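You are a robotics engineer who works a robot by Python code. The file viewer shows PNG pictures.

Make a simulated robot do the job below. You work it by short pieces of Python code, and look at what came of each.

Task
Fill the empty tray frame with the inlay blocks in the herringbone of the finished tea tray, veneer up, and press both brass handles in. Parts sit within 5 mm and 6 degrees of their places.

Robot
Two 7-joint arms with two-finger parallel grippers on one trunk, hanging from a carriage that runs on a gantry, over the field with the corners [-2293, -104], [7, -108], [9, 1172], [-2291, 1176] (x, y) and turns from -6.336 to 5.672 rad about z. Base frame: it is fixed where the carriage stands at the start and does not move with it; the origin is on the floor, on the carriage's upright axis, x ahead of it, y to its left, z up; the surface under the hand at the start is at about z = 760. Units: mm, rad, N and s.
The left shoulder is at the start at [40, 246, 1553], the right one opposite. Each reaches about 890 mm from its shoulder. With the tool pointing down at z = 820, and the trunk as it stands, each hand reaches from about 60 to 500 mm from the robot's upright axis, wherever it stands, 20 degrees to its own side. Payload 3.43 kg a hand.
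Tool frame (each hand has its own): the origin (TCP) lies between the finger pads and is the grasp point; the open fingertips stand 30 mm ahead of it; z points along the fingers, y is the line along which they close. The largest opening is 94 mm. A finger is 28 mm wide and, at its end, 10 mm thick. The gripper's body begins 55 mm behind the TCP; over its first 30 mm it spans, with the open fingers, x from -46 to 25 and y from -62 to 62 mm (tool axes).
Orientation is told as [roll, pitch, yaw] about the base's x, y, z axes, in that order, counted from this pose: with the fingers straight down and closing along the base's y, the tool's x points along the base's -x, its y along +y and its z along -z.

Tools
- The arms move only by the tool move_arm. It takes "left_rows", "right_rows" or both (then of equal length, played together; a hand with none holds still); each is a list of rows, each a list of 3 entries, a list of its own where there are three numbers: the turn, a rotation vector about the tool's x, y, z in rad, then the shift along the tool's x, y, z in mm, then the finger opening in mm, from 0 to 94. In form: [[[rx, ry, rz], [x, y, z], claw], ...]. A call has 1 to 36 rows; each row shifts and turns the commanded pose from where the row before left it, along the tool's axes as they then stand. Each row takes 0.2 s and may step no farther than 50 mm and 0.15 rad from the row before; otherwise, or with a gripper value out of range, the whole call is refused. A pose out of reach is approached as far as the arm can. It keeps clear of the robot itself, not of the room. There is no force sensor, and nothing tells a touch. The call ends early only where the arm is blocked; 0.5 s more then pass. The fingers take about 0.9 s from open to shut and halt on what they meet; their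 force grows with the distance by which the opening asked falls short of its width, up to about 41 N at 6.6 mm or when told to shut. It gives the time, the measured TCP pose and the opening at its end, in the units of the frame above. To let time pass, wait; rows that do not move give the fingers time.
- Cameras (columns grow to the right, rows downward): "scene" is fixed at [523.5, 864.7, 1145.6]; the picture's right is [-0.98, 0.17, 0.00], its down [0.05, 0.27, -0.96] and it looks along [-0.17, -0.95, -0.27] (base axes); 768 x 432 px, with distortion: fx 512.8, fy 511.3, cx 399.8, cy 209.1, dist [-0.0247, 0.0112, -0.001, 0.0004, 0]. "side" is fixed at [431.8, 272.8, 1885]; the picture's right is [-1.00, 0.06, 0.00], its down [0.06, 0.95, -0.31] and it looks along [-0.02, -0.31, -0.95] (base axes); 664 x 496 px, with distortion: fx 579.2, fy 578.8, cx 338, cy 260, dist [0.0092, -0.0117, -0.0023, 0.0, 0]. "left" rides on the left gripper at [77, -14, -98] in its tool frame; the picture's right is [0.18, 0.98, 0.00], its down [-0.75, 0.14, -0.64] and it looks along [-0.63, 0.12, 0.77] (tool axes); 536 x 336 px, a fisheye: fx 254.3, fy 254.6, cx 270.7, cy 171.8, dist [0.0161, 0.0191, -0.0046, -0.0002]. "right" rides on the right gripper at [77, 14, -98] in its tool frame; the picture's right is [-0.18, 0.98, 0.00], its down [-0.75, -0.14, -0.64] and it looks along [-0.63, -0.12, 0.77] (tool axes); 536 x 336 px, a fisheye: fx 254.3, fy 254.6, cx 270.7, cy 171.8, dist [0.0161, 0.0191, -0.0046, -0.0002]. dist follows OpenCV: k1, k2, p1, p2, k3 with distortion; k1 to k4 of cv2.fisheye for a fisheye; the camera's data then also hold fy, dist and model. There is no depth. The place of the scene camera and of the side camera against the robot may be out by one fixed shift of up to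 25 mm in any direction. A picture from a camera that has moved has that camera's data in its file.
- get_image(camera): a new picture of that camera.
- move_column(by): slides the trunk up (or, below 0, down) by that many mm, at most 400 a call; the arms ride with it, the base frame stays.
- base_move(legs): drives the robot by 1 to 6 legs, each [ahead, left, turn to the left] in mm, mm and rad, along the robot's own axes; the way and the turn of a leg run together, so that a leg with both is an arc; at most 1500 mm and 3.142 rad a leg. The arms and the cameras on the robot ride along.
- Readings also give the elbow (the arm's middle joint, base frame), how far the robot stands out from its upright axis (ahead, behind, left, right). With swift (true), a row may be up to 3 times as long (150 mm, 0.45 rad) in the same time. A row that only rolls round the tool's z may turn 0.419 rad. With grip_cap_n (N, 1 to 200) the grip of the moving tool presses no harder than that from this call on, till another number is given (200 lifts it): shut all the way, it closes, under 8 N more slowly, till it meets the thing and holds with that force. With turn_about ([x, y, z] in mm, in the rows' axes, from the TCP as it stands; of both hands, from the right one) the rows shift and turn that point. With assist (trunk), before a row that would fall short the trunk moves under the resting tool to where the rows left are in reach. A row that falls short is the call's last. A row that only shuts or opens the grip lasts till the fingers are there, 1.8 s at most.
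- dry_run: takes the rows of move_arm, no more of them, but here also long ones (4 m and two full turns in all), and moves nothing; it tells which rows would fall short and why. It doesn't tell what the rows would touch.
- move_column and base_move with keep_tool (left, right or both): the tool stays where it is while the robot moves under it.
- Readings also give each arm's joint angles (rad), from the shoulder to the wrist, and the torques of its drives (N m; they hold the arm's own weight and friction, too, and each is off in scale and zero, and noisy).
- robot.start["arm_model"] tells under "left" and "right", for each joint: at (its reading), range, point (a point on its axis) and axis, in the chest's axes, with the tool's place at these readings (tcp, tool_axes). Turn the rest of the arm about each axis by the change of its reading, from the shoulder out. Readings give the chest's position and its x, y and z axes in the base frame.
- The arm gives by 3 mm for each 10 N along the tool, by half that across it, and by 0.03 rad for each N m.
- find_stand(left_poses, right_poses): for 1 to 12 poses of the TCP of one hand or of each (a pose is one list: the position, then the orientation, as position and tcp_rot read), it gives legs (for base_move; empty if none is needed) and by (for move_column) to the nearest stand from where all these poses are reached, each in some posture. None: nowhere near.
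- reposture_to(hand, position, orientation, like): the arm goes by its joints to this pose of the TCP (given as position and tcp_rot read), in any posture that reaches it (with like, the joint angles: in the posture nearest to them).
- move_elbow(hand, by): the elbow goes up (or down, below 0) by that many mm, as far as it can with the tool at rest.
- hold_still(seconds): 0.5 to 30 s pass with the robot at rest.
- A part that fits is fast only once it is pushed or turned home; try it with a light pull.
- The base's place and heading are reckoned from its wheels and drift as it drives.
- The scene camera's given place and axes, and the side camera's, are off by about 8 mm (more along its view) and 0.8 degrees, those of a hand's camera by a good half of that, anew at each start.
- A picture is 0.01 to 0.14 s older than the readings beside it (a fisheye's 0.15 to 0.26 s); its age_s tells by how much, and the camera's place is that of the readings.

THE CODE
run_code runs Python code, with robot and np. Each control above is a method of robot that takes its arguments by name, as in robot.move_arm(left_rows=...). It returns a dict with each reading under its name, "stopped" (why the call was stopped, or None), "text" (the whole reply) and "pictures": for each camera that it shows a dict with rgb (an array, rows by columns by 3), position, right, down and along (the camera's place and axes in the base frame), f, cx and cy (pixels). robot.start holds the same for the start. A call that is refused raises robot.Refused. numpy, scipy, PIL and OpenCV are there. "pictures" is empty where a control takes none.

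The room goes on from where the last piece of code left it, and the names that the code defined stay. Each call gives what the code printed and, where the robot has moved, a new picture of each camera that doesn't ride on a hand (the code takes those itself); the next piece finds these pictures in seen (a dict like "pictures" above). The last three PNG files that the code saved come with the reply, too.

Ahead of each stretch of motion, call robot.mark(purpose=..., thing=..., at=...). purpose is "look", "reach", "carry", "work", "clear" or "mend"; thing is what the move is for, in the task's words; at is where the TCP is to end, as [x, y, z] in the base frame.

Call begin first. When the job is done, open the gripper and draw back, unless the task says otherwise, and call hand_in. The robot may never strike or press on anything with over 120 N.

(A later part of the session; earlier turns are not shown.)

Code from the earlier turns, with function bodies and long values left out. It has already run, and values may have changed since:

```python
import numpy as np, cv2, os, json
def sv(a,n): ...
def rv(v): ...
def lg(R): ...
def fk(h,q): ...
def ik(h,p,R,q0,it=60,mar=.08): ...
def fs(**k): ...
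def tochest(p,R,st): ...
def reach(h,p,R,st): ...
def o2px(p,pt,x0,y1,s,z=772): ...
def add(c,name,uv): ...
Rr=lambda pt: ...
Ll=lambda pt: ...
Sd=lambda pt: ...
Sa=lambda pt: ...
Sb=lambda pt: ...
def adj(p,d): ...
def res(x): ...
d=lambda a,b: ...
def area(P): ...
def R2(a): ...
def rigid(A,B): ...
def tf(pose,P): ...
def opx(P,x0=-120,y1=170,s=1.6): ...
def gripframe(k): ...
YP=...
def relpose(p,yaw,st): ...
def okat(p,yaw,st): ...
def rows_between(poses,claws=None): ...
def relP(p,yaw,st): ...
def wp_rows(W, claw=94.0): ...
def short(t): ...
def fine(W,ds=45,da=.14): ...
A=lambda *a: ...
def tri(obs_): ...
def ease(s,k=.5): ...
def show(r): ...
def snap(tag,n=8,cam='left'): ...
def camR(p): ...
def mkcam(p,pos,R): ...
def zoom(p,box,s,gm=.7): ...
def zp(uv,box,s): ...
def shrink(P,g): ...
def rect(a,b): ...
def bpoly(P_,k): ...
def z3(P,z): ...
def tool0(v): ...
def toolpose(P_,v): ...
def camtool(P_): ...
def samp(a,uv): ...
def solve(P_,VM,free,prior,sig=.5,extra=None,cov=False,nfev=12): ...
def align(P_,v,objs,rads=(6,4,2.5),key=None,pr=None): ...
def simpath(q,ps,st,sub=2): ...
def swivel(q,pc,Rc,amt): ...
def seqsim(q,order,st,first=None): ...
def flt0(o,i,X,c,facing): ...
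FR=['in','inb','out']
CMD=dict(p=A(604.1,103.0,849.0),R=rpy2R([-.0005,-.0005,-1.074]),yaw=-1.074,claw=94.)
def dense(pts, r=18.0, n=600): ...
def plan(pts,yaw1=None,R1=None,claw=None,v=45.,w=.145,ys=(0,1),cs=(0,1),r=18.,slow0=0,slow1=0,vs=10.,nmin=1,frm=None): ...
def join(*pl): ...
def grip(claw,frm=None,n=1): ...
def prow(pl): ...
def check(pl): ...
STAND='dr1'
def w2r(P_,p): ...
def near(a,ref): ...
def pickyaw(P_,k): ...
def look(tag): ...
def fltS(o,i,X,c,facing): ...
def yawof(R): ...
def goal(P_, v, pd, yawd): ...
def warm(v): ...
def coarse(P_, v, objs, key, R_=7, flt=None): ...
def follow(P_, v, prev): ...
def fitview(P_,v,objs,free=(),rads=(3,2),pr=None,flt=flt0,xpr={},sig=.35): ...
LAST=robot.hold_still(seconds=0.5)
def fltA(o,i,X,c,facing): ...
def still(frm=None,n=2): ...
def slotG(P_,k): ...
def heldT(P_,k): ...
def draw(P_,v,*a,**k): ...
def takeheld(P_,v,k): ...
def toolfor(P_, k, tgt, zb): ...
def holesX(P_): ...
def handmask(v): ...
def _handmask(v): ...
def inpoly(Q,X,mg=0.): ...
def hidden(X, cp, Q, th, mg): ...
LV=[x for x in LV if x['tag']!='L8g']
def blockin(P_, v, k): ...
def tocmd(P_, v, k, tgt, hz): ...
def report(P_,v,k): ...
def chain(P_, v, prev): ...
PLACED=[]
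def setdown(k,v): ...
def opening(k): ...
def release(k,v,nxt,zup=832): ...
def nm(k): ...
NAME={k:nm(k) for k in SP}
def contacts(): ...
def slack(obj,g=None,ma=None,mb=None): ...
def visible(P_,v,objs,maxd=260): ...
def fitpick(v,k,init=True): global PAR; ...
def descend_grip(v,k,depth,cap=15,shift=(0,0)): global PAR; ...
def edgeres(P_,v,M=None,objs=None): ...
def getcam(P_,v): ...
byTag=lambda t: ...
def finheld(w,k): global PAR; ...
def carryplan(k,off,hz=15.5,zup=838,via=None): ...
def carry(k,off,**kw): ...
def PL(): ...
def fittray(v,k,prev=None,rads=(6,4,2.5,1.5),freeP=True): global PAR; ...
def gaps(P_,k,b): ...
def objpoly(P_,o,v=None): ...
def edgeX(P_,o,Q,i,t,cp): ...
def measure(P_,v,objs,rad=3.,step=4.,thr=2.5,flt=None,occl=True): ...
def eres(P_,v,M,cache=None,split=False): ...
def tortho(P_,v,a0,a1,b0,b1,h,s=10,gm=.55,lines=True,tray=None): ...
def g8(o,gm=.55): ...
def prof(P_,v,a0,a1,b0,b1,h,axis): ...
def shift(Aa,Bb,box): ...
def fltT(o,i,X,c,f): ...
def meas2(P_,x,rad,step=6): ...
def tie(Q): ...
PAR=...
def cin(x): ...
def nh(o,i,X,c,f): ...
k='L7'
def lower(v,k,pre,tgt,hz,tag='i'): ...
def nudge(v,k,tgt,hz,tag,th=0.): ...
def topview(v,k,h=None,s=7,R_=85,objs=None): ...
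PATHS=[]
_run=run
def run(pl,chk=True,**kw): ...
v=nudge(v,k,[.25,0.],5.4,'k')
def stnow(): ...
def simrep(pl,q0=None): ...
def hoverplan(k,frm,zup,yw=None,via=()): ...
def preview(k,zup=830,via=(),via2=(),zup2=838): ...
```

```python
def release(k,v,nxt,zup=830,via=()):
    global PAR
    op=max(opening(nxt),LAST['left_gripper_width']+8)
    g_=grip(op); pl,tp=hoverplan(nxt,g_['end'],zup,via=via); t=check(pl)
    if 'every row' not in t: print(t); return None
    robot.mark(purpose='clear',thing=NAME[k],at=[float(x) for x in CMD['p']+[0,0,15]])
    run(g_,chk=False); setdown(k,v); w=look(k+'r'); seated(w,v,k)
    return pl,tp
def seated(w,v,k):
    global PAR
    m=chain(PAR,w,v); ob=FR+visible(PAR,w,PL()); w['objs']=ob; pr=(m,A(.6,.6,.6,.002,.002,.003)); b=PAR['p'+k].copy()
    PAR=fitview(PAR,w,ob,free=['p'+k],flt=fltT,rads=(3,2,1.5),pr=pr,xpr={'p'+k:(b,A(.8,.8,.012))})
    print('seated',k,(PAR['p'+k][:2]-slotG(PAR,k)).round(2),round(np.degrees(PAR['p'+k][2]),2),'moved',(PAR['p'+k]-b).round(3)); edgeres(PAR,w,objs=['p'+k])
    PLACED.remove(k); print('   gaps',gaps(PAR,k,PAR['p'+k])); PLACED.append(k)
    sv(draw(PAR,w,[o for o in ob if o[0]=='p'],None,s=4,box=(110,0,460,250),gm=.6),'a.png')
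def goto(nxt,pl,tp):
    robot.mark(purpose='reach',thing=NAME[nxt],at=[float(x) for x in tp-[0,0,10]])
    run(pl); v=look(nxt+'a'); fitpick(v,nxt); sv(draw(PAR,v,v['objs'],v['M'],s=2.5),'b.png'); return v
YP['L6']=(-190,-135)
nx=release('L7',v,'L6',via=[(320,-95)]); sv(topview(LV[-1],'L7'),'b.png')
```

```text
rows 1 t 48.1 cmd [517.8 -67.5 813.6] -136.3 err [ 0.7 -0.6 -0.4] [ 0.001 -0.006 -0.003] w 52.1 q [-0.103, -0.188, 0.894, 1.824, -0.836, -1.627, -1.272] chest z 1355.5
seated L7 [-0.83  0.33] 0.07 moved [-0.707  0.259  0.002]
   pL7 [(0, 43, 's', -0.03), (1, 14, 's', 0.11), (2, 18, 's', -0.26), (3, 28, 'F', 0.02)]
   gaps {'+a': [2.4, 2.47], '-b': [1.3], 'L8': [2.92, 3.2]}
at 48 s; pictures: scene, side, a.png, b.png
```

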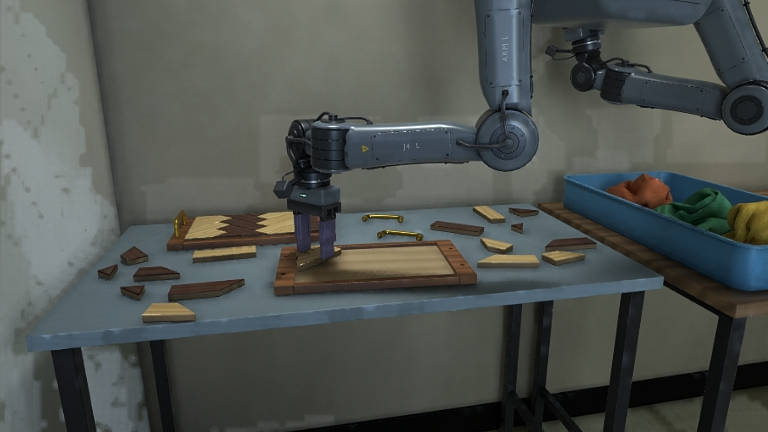

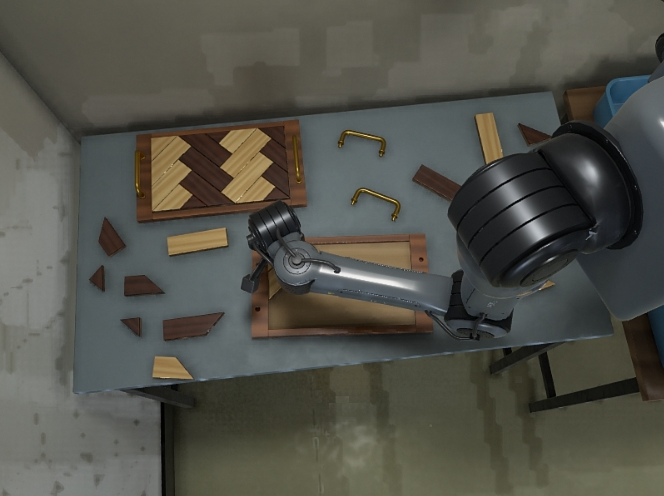

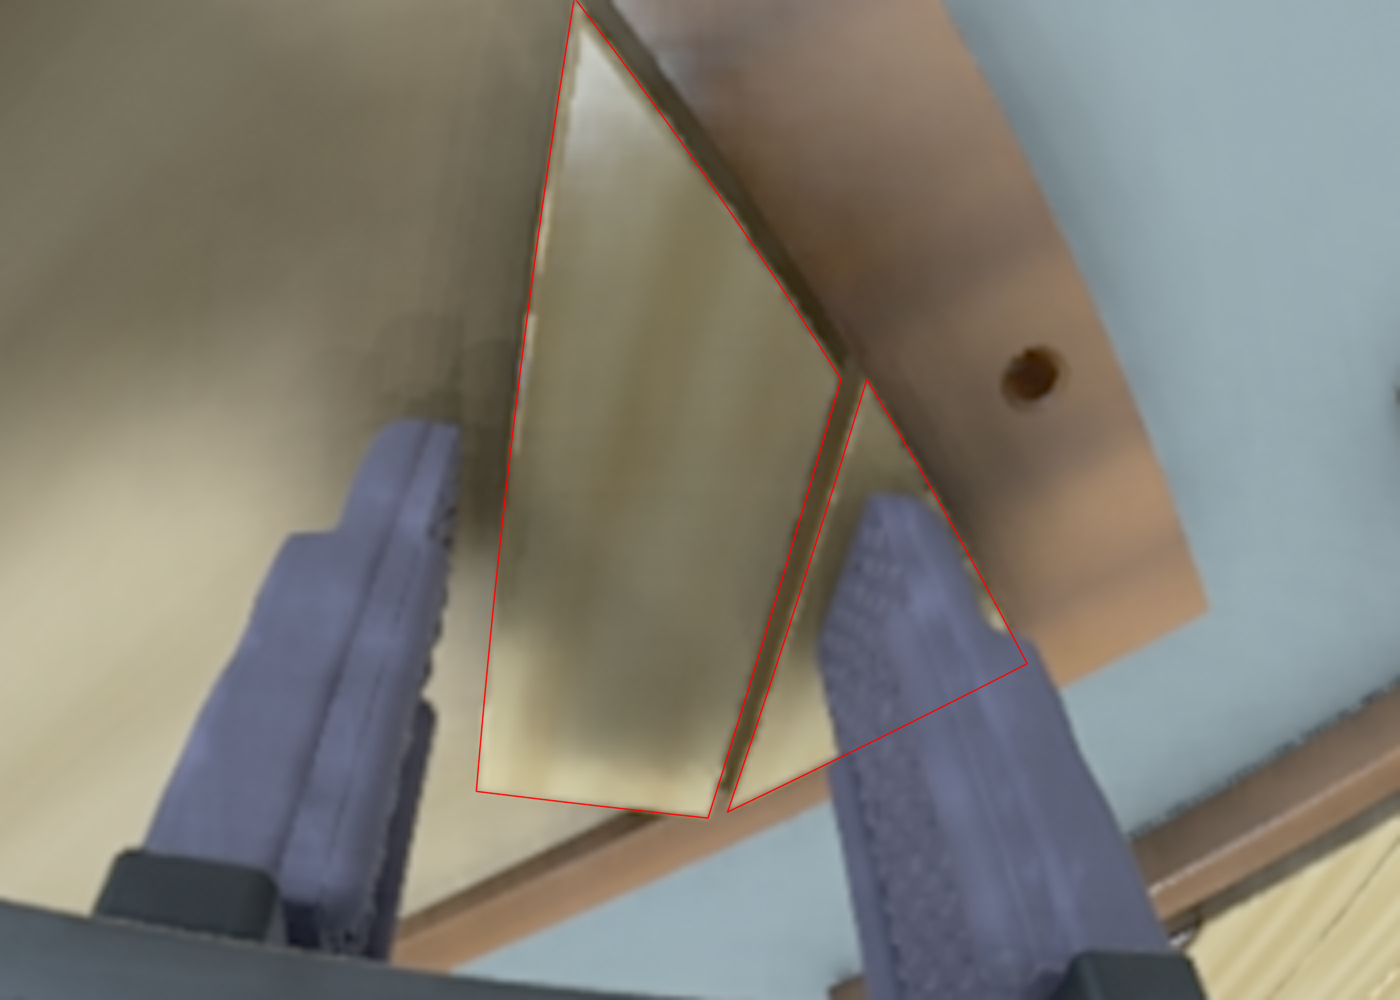

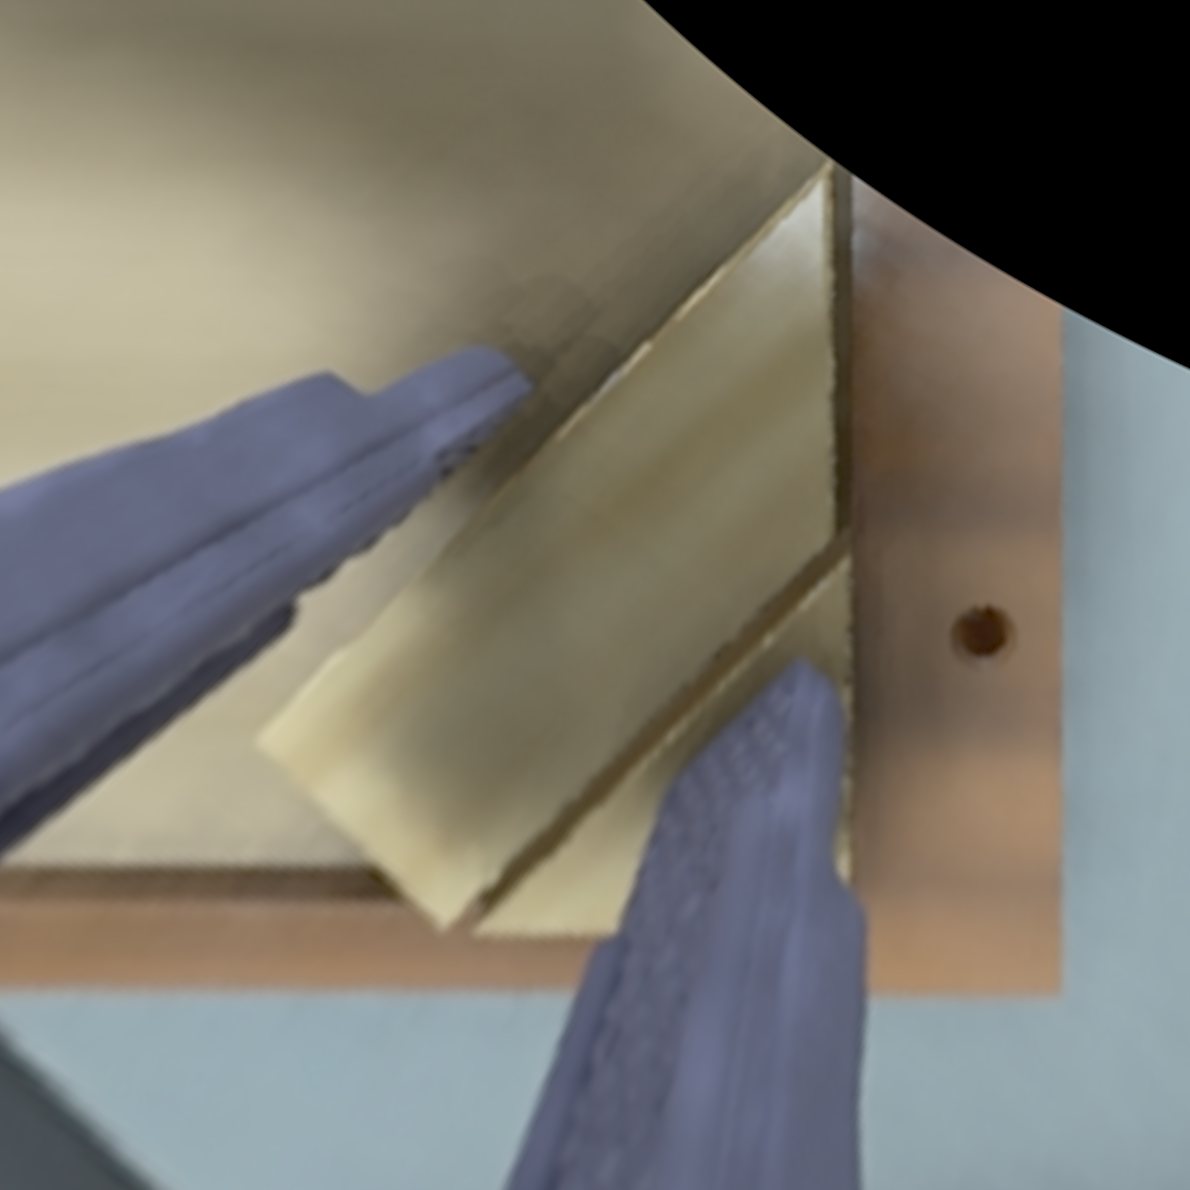

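```python
v=goto('L6',*nx); edgeres(PAR,v)
```

```text
rows 17 t 52.5 cmd [146.   -6.7 810.8] -190.0 err [1.2 0.1 0.6] [ 0.003 -0.002  0.001] w 52.1 q [-0.29, 0.733, -1.121, 2.185, -0.133, -1.408, -0.763] chest z 1353.1
L6 seen {'bL6': (115, 0.18), 'bD7': (21, 0.13), 'bL4': (26, 0.18), 'bL1': (57, 0.07)} tool-cmd [2.81 2.11 0.57] rpy [ 0.0007 -0.0001] sd z 0.13
   bL6 [(0, 47, 's', 0.04), (1, 14, 's', -0.1), (2, 27, 's', 0.15), (3, 27, 'F', -0.02)]
   bD7 [(0, 10, 'F', -0.14), (1, 5, 'F', 0.05), (2, 6, 's', -0.34)]
   bL4 [(0, 2, 's', 0.23), (1, 7, 'F', 0.14), (2, 12, 'F', 0.03), (3, 5, 's', 0.18)]
   bL1 [(0, 15, 'F', -0.01), (1, 15, 'F', -0.09), (3, 27, 's', -0.06)]
at 53 s; pictures: scene, side, b.png
```

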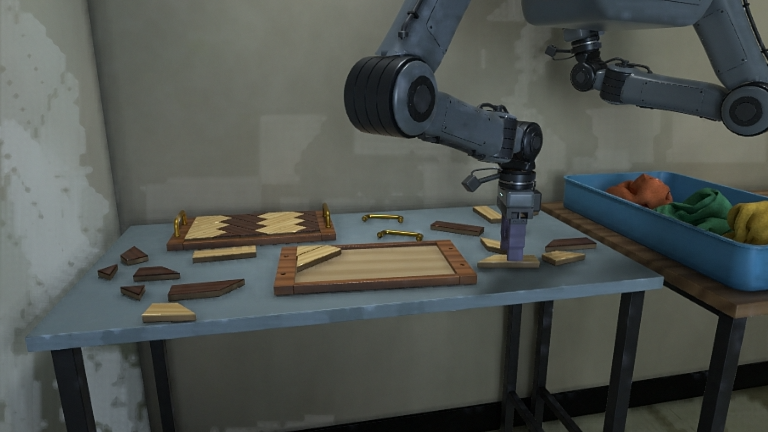

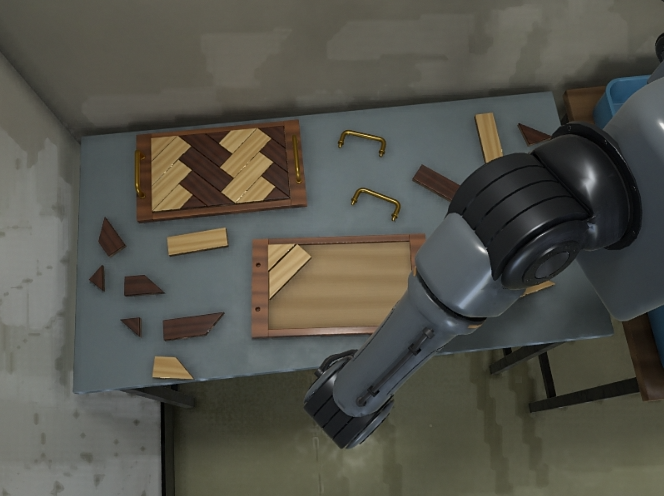

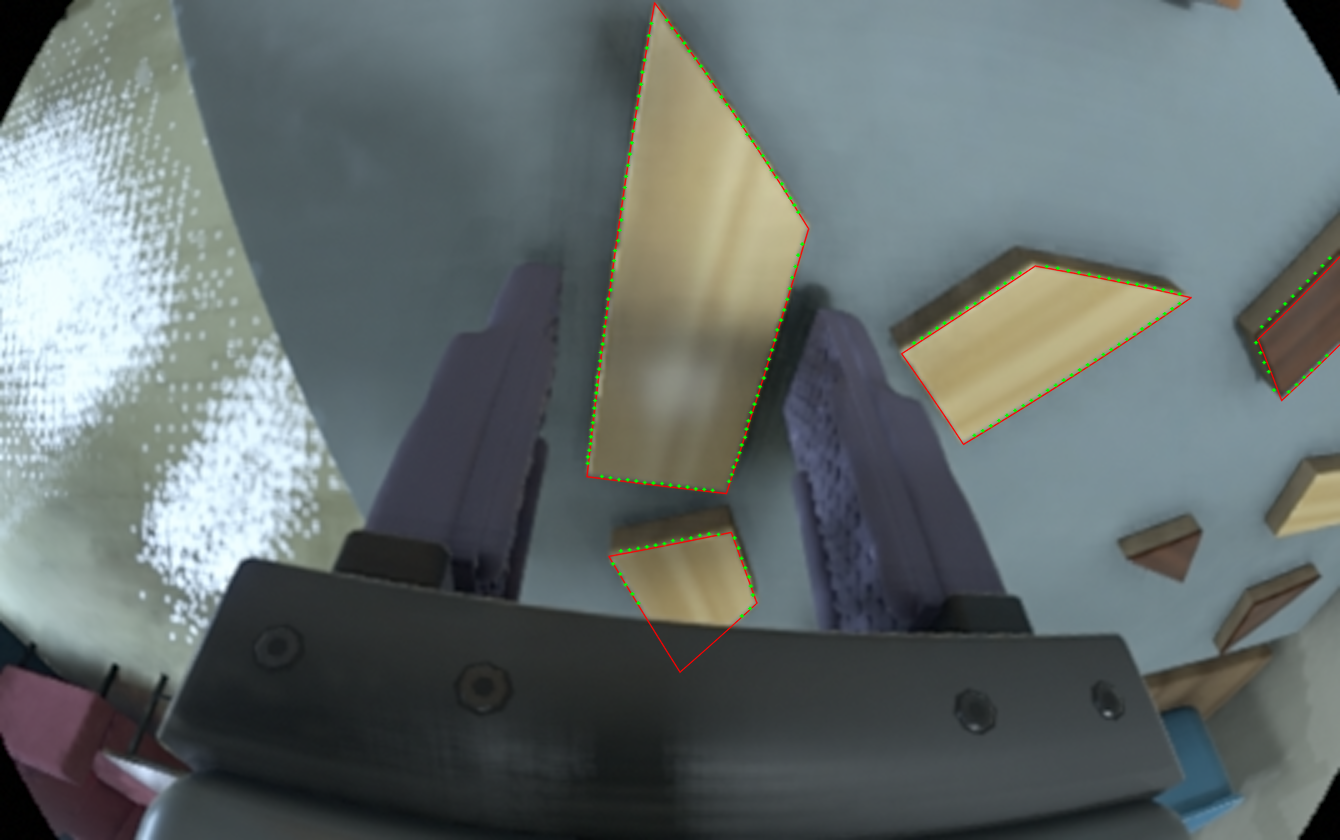

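```python
def descend_grip(v,k,depth,cap=15,shift=(0,0),win=(-.8,.9)):
    global PAR
    yd=near(pickyaw(PAR,k),v['cmd']['yaw']); b=PAR['b'+k].copy(); ob=v['objs']; zt_=PAR['zt'][0]+12+30
    pg,yg=goal(PAR,v,np.r_[b[:2]+R2(yd)@np.array(shift,float),zt_-depth],yd); print('move',(pg-CMD['p']).round(2),round(np.degrees(yg-CMD['yaw']),2))
    pl=plan([np.r_[pg[:2],pg[2]+6],pg],yg,ys=(0,.5),v=5,r=3); run(join(pl,still(pl['end'],2)))
    for it in range(2):
        u=look(k+'d'+str(it)); m=chain(PAR,u,v); PAR=fitview(PAR,u,ob,flt=None,rads=(4,2.5,1.5),pr=(m,A(1,1,1,.002,.002,.003))); u['objs']=ob; v=u
        d=zt_-toolpose(PAR,u)[0][2]; print('depth',round(d,2))
        if win[0]<=d-depth<=win[1] or it==1: break
        pl=plan([CMD['p']+[0,0,d-depth]],v=2); run(join(pl,still(pl['end'],2)))
    run(grip(0),chk=False,grip_cap_n=cap); w=look(k+'g'); m=chain(PAR,w,v)
    ob2=[o for o in ob if o!='b'+k]
    PAR=fitview(PAR,w,ob,free=['b'+k],flt=None,rads=(4,2.5,1.5),pr=(m,A(.6,.6,.3,.002,.002,.003)),xpr={'b'+k:(PAR['b'+k].copy(),A(2,2,.05))}); w['objs']=ob
    print('block moved',(PAR['b'+k]-b).round(3)); finheld(w,k)
    sv(draw(PAR,w,['h'+k],None,s=4,box=(130,0,400,240),gm=.6),'a.png'); return w
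k='L6'; w=descend_grip(v,k,3.1)
```

```text
move [ -2.83  -1.98 -10.67] 0.08
rows 6 t 53.8 cmd [143.2  -8.7 800.1] -189.9 err [-0.8  1.6  0.8] [ 0.001 -0.002 -0.   ] w 52.1 q [-0.253, 0.721, -1.162, 2.147, -0.124, -1.391, -0.745] chest z 1353.1
depth 3.03
rows 1 t 55.7 cmd [143.2  -8.7 800.1] -189.9 err [-0.7  1.7  0.7] [ 0.003 -0.002 -0.   ] w 38.5 q [-0.255, 0.721, -1.161, 2.147, -0.124, -1.391, -0.745] chest z 1353.1
block moved [ 0.306  0.884 -0.002]
held L6 [ 1.77 -0.24 26.95] depth 3.05
held [ 1.748 -0.224 27.023 -0.    -0.001 -0.   ] depth 2.98
   hL6 [(0, 24, 's', -0.0), (1, 14, 's', -0.0), (2, 16, 's', -0.02), (3, 28, 'F', 0.01)]
at 56 s; pictures: scene, side, a.png
```

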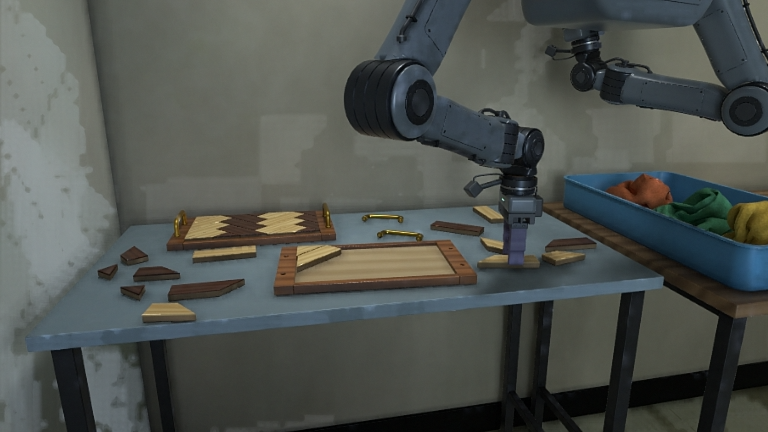

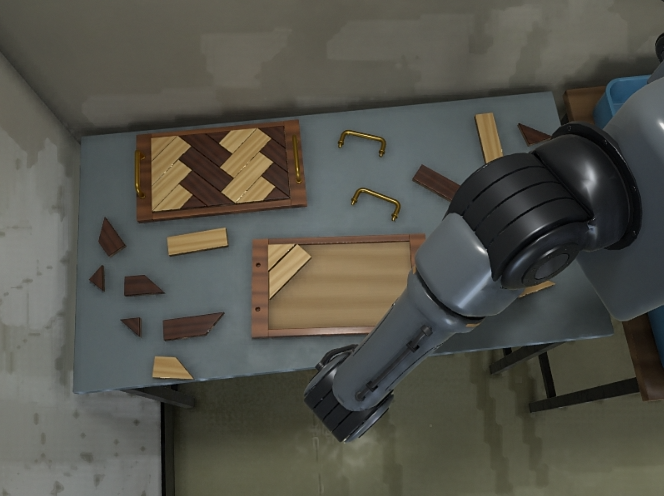

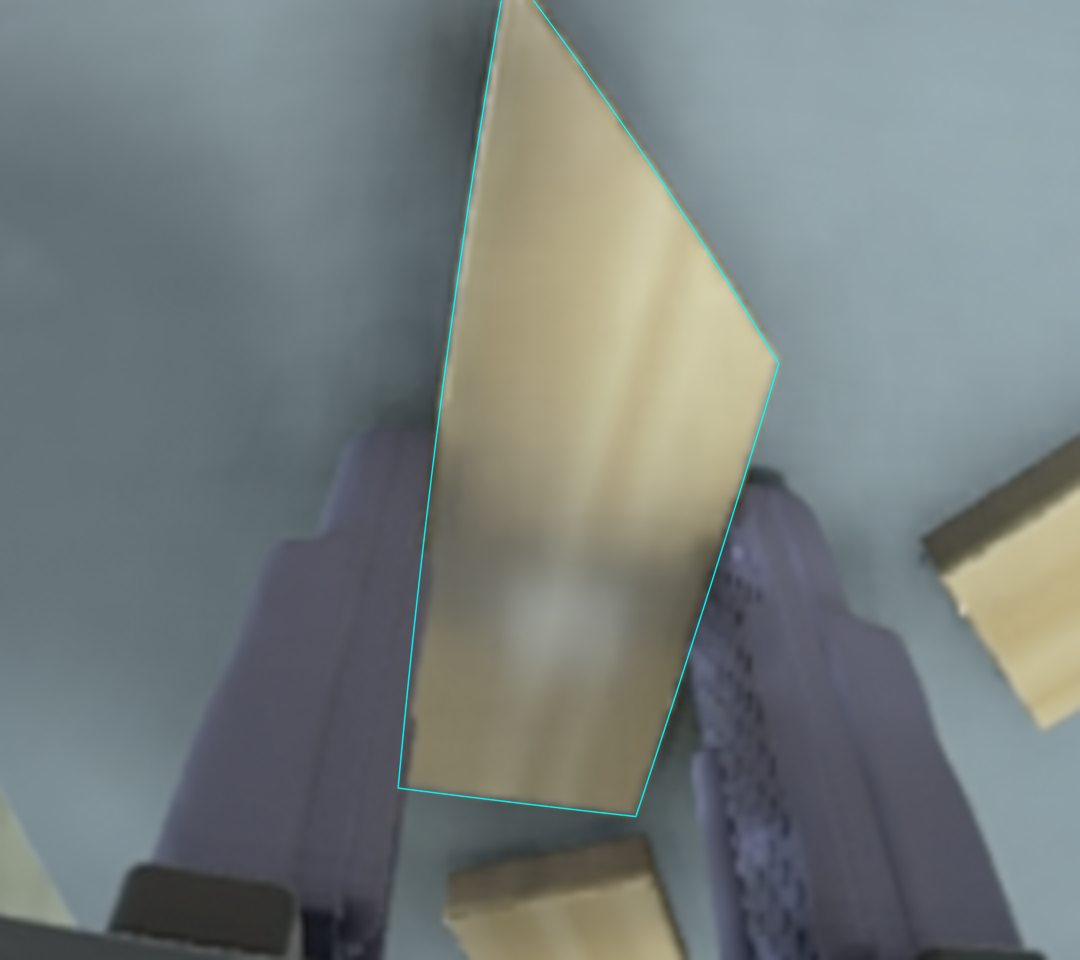

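```python
def carryplan(k,off,hz=15.,zup=836,via=()):
    tgt=np.r_[slotG(PAR,k)+off,0]; pd,yd=toolfor(PAR,k,tgt,PAR['zt'][0]+PAR['F'][0]+hz); yd=near(yd,np.radians(YP[k][1])); tp=w2r(PAR,pd); yw=yd-PAR[STAND][2]
    pl=plan([np.r_[CMD['p'][:2],zup]]+[np.r_[x,zup] for x in via]+[np.r_[tp[:2],zup],tp],yw,ys=(.07,.92),slow0=4,slow1=5,vs=7,r=[16]+[80]*len(via)+[12]); return join(pl,still(pl['end'],3)),tp
def heldcheck(v,k):
    M=measure(PAR,v,['h'+k],2.5); edgeres(PAR,v,M)
def showtray(v,k):
    sv(draw(PAR,v,v['objs'],v['M'],gm=.6,s=2.6),'a.png')
v=carry('L6',[-2.6,.1],via=[(320,-60)])
if v: fittray(v,k); heldcheck(v,k); showtray(v,k)
```

```text
rows 17 t 59.9 cmd [514.3 -13.8 825.6] -136.4 err [-0.   0.5  0.7] [-0.001  0.    -0.002] w 38.5 q [-0.274, -0.176, 0.658, 1.962, 0.466, -1.646, -2.346] chest z 1352.7
L6h sd [0.0947, 0.1218, 0.1699, 0.0016, 0.001, 0.0004]
   in [(1, 5, 's', -0.02)]
   inb [(0, 9, 's', -0.17)]
   out [(0, 12, 's', -0.05), (1, 56, 's', 0.01), (2, 76, 's', 0.02), (3, 14, 's', 0.02)]
   pL8 [(0, 1, 's', 0.37), (1, 13, 'F', -0.03)]
   pL7 [(0, 5, 'F', -0.07), (1, 7, 's', 0.17), (3, 17, 'F', -0.0)]
   placed {'pL8': [1.47, -0.41, 0.09], 'pL7': [-0.96, -0.22, 0.22]}
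L6 off slot [-2.42  0.7 ] deg -0.04 h 16.08 tilt [ 0.0003 -0.0022] | tool-cmd [0.18 0.53 1.08]
   gaps {'+a': [3.93, 3.97], '+b': [0.7], 'L7': [2.51, 2.14]}
   hL6 [(0, 26, 's', -0.03), (1, 10, 's', -0.09), (2, 11, 's', 0.08), (3, 28, 'F', 0.28)]
at 60 s; pictures: scene, side, a.png
```

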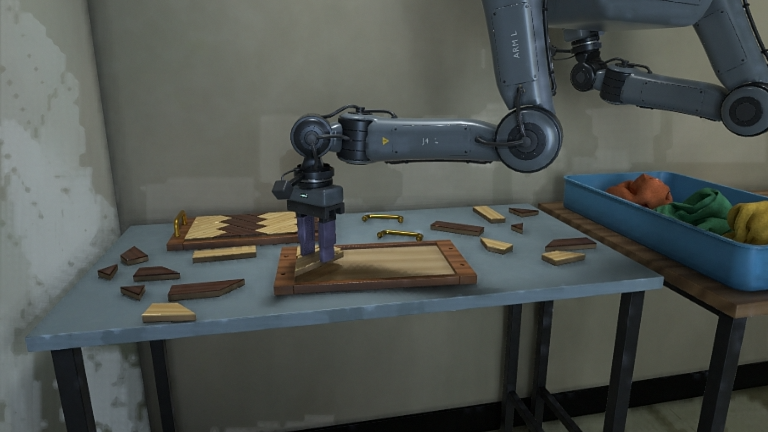

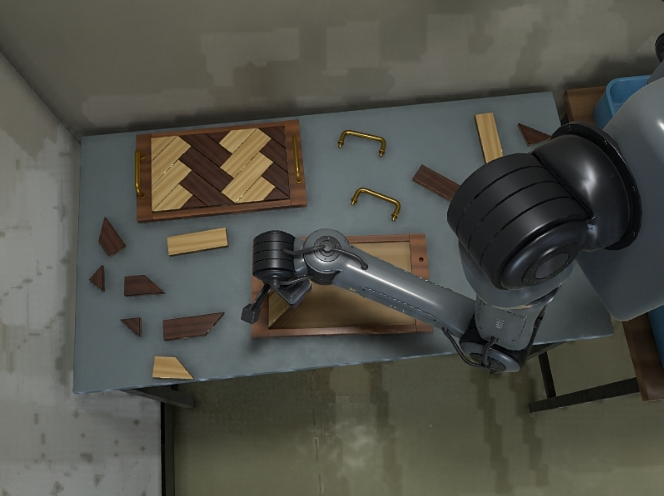

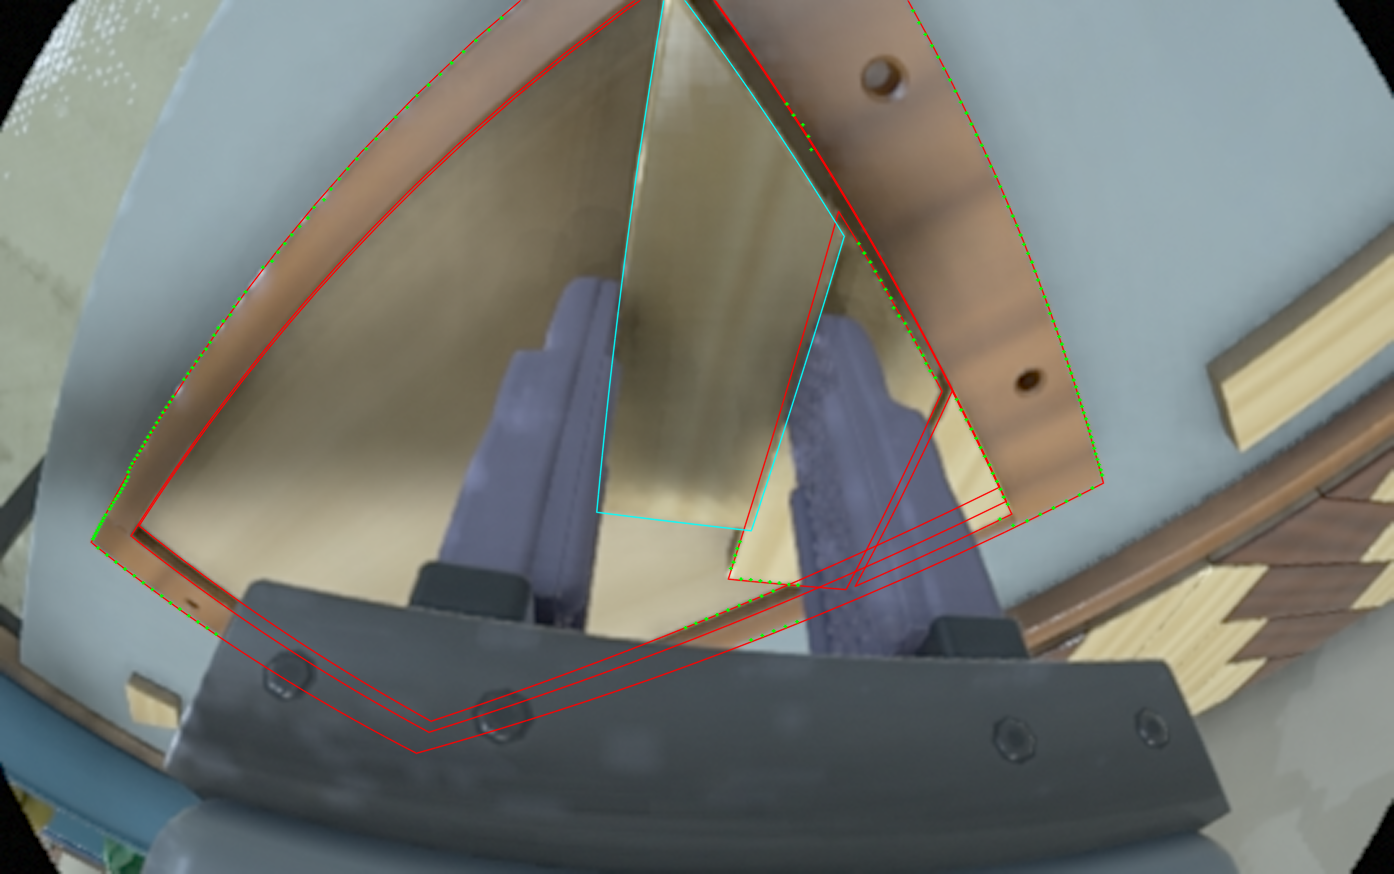

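```python
v=lower(v,k,[-2.5,0.],[1.3,-.3],3.8); showtray(v,k); print(v['rd']['left_joint torques'])
```

```text
move [  3.69  -1.09 -12.28] 0.04
rows 10 t 62.0 cmd [518.  -14.9 813.3] -136.4 err [0.1 0.8 1. ] [-0.001  0.    -0.003] w 38.5 q [-0.248, -0.183, 0.677, 1.913, 0.457, -1.611, -2.358] chest z 1352.7
L6i sd [0.0733, 0.0956, 0.1426, 0.0014, 0.0008, 0.0004]
   in [(1, 14, 's', 0.29)]
   inb [(0, 3, 's', -0.37)]
   out [(0, 7, 's', -0.1), (1, 60, 's', 0.03), (2, 82, 's', -0.02), (3, 14, 's', -0.13)]
   pL7 [(0, 10, 'F', -0.08), (1, 8, 's', 0.23), (3, 8, 'F', 0.1)]
   placed {'pL7': [0.38, -0.82, -0.04]}
L6 off slot [ 1.11 -1.34] deg 0.02 h 3.18 tilt [-0.0003 -0.0043] | tool-cmd [-0.06 -0.57  0.45]
   gaps {'+a': [0.45, 0.47], '+b': [2.7], 'L7': [-0.16, -0.08]}
[2.44, 3.39, 0.8, 9.45, -0.13, 0.06, -0.07]
at 62 s; pictures: scene, side, a.png
```

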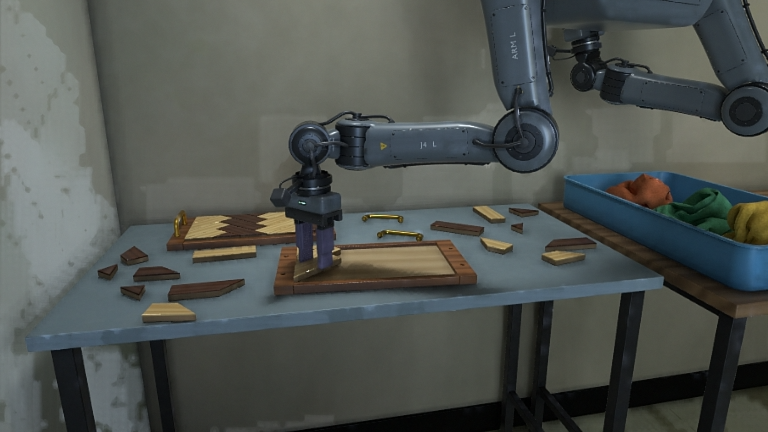

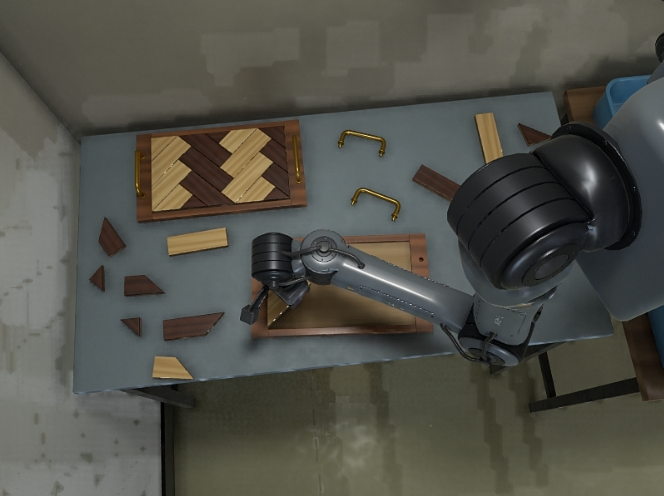

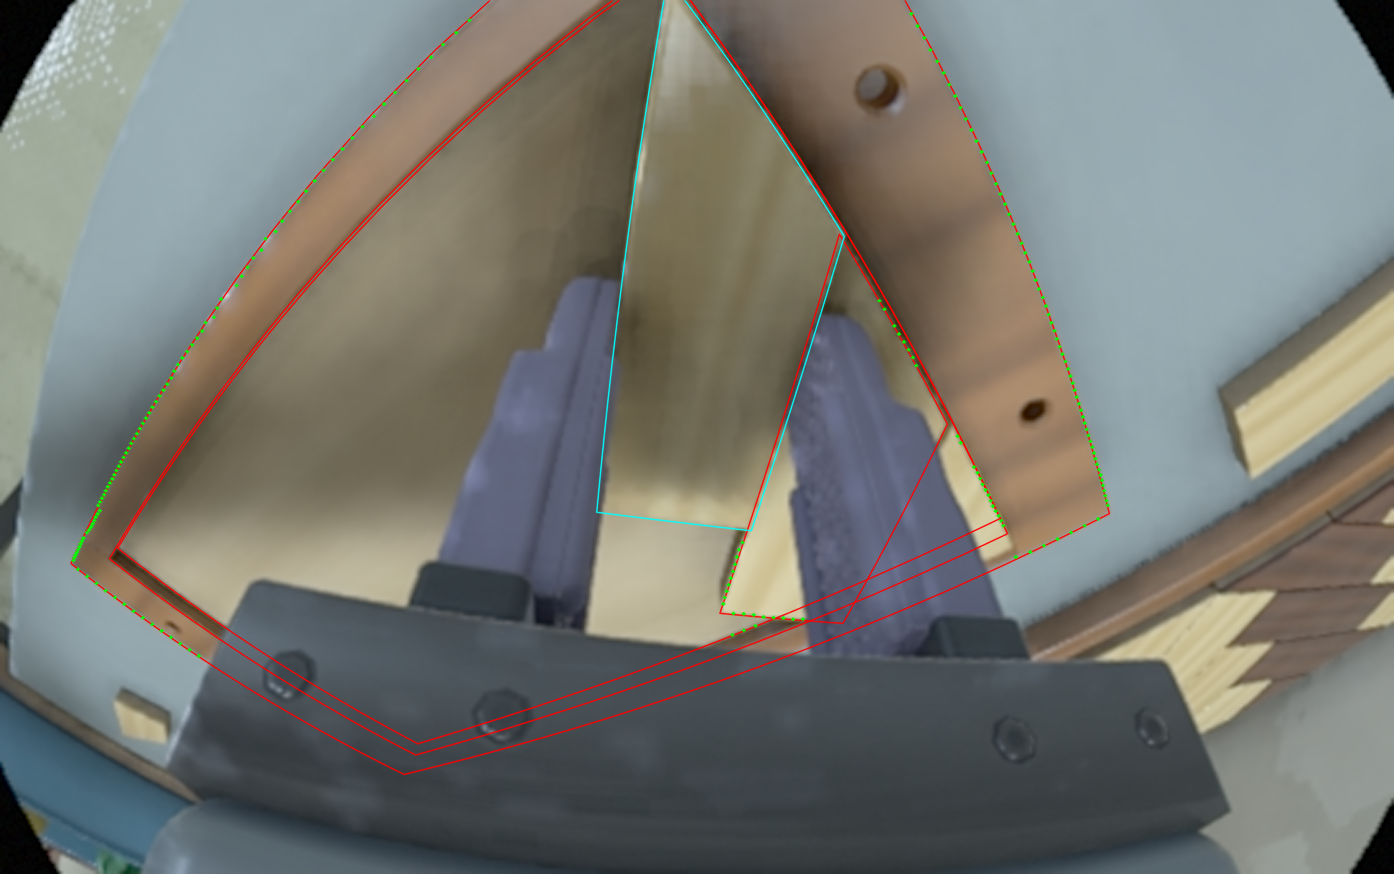

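```python
preview('L5')
nx=release('L6',v,'L5')
if nx: v=goto('L5',*nx); edgeres(PAR,v)
```

```text
L5 (-6, -135) 25 19 | reach: ok | all: ok 
     J1 -0.26 J2 -0.18 J3 0.67..1.18 J4 1.02..1.95 J5 0.46..1.14 J6 -1.70 J7 -2.35..-1.16 err 0 elbow r 207 end [ 0.3   0.39  1.18  1.02  1.03 -1.41 -1.16] 
     J1 -0.31 J2 -0.27 J3 0.67..1.22 J4 0.98..2.03 J5 0.46..1.14 J6 -1.73 J7 -2.48..-1.14 err 0 elbow r 180 end [-0.28 -0.27  0.77  1.97  0.5  -1.59 -2.48]
rows 1 t 62.8 cmd [518.  -14.9 813.3] -136.4 err [0.2 0.7 1. ] [-0.001  0.    -0.003] w 52.4 q [-0.248, -0.185, 0.677, 1.915, 0.457, -1.611, -2.358] chest z 1352.7
seated L6 [ 0.82 -1.08] -0.14 moved [-0.29   0.26  -0.003]
   pL6 [(0, 48, 's', 0.01), (1, 14, 's', 0.08), (3, 27, 'F', 0.06)]
   gaps {'+a': [0.58, 0.72], '+b': [2.54], 'L7': [0.37, 0.23]}
rows 24 t 67.7 cmd [750.6 111.2 810.8] -5.9 err [ 0.8 -1.2  0.1] [ 0.001 -0.001 -0.002] w 52.4 q [0.307, 0.387, 1.178, 1.012, 1.019, -1.4, -1.141] chest z 1355.3
L5 seen {'bL5': (87, 0.2), 'bD8': (76, 0.12), 'bD3': (47, 0.05)} tool-cmd [-0.29 -1.18  0.88] rpy [0.0003 0.0008] sd z 0.14
   bL5 [(0, 27, 'F', 0.04), (1, 14, 's', 0.03), (2, 15, 's', 0.03), (3, 31, 's', 0.05)]
   bD8 [(0, 35, 's', -0.07), (1, 11, 's', -0.03), (2, 30, 'F', -0.1)]
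   bD3 [(0, 10, 's', -0.02), (1, 9, 's', 0.05), (2, 7, 's', 0.01), (3, 21, 'F', -0.04)]
at 68 s; pictures: scene, side, a.png, b.png
```

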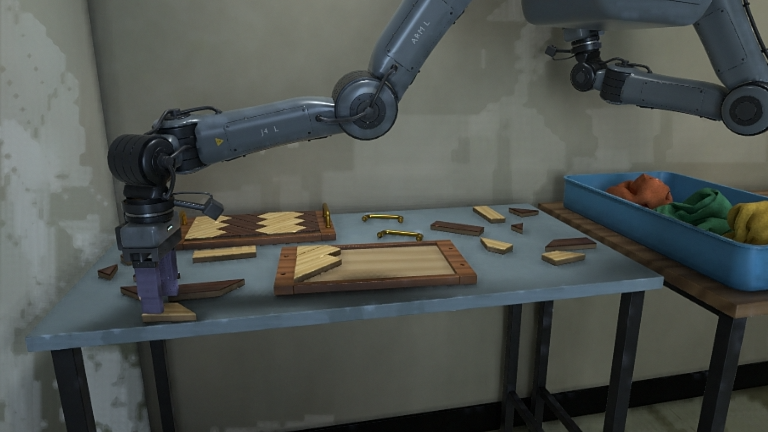

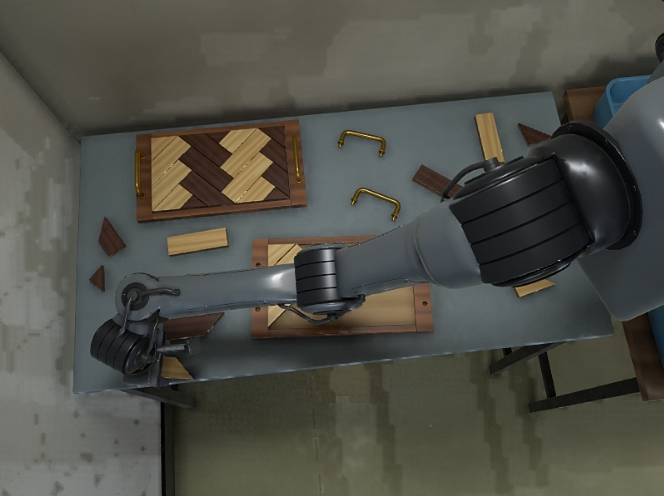

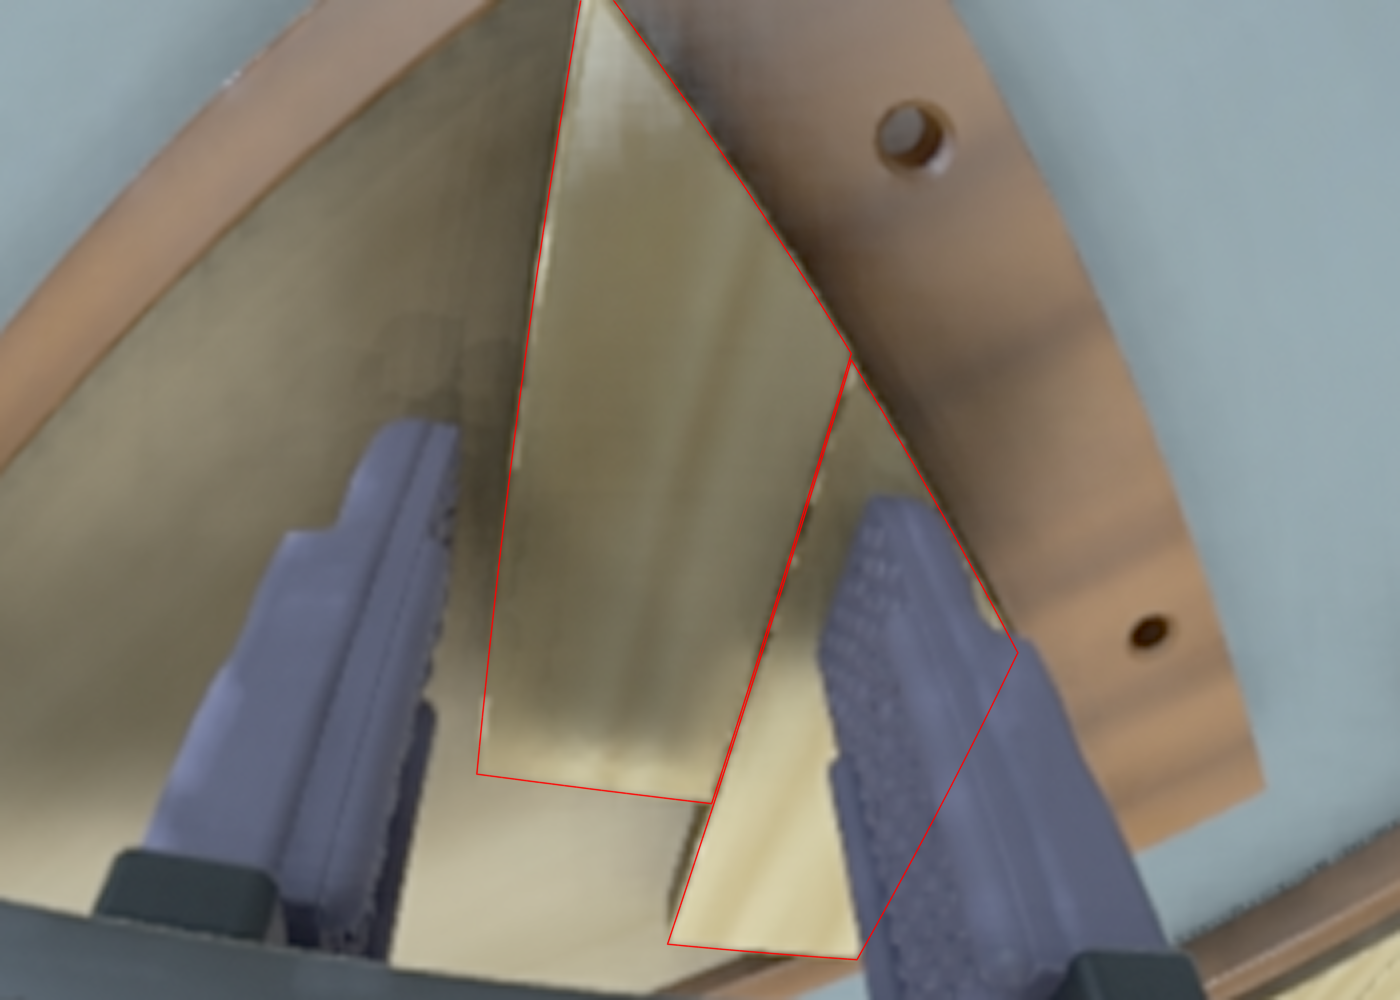

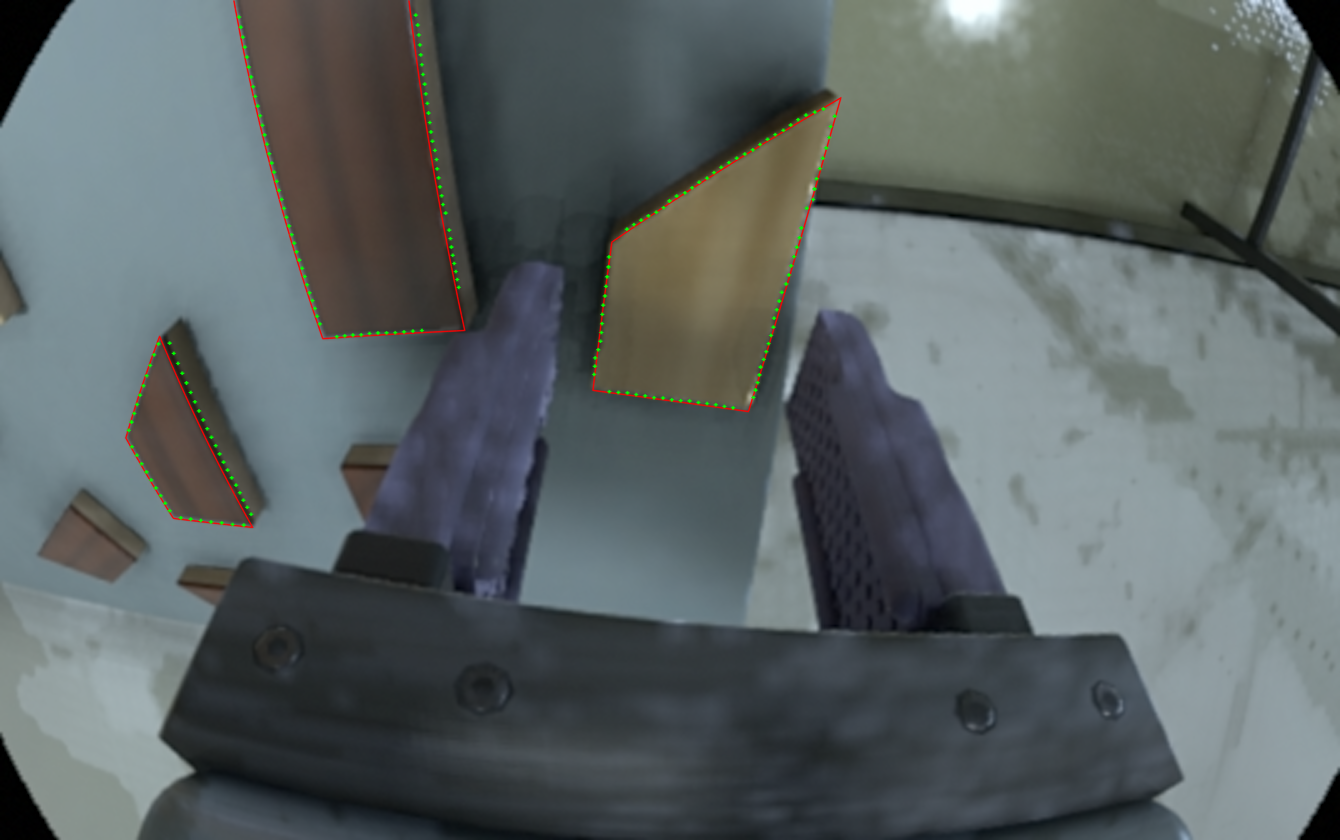

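```python
k='L5'; w=descend_grip(v,k,3.2)
v=carry(k,[-1.,-.8])
if v: fittray(v,k); heldcheck(v,k); showtray(v,k)
```

```text
move [  0.27   1.43 -11.08] 0.08
rows 6 t 69.0 cmd [750.8 112.6 799.7] -5.9 err [ 1.2 -0.1  1.4] [ 0.001  0.001 -0.001] w 52.4 q [0.323, 0.387, 1.216, 0.981, 0.976, -1.358, -1.127] chest z 1355.3
depth 2.08
rows 3 t 69.7 cmd [750.8 112.6 798.6] -5.9 err [1.9 0.3 0.3] [ 0.001  0.001 -0.001] w 52.4 q [0.326, 0.387, 1.223, 0.976, 0.967, -1.349, -1.126] chest z 1355.3
depth 3.98
rows 1 t 71.6 cmd [750.8 112.6 798.6] -5.9 err [1.9 0.3 0.3] [ 0.001  0.001 -0.001] w 38.4 q [0.326, 0.387, 1.223, 0.974, 0.969, -1.349, -1.124] chest z 1355.3
block moved [-0.16   0.854 -0.002]
held L5 [ 0.25  0.12 25.93] depth 4.07
held [ 0.293  0.159 25.839  0.    -0.001 -0.001] depth 4.16
   hL5 [(0, 29, 'F', 0.02), (2, 16, 's', 0.03), (3, 14, 's', 0.01)]
rows 24 t 76.9 cmd [498.7  24.2 824.4] -136.4 err [-1.7  0.2  2.2] [-0.001 -0.003  0.003] w 38.4 q [-0.319, -0.227, 0.688, 2.009, 0.66, -1.63, -2.574] chest z 1353.6
L5h sd [0.216, 0.0972, 0.2666, 0.0018, 0.0016, 0.0009]
   in [(0, 26, 's', -0.01)]
   out [(0, 10, 's', -0.13), (1, 55, 's', -0.01), (3, 6, 's', 0.01)]
   pL8 [(0, 4, 's', 0.24), (1, 10, 's', -0.01)]
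   pL7 [(3, 15, 's', -0.01)]
   pL6 [(0, 7, 'F', -0.04), (1, 4, 's', -0.08), (3, 19, 's', 0.02)]
   placed {'pL8': [1.49, -0.61, 0.09], 'pL7': [0.37, -0.82, 0.02], 'pL6': [1.13, -1.22, -0.1]}
L5 off slot [-1.11 -2.01] deg 0.12 h 16.9 tilt [-0.0012  0.0013] | tool-cmd [-0.22 -1.24  1.9 ]
   gaps {'+a': [3.25], '+b': [2.75, 2.86], 'L6': [1.71, 2.01]}
   hL5 [(0, 28, 'F', 1.25), (2, 2, 's', 0.68), (3, 13, 's', -0.92)]
at 77 s; pictures: scene, side, a.png
```

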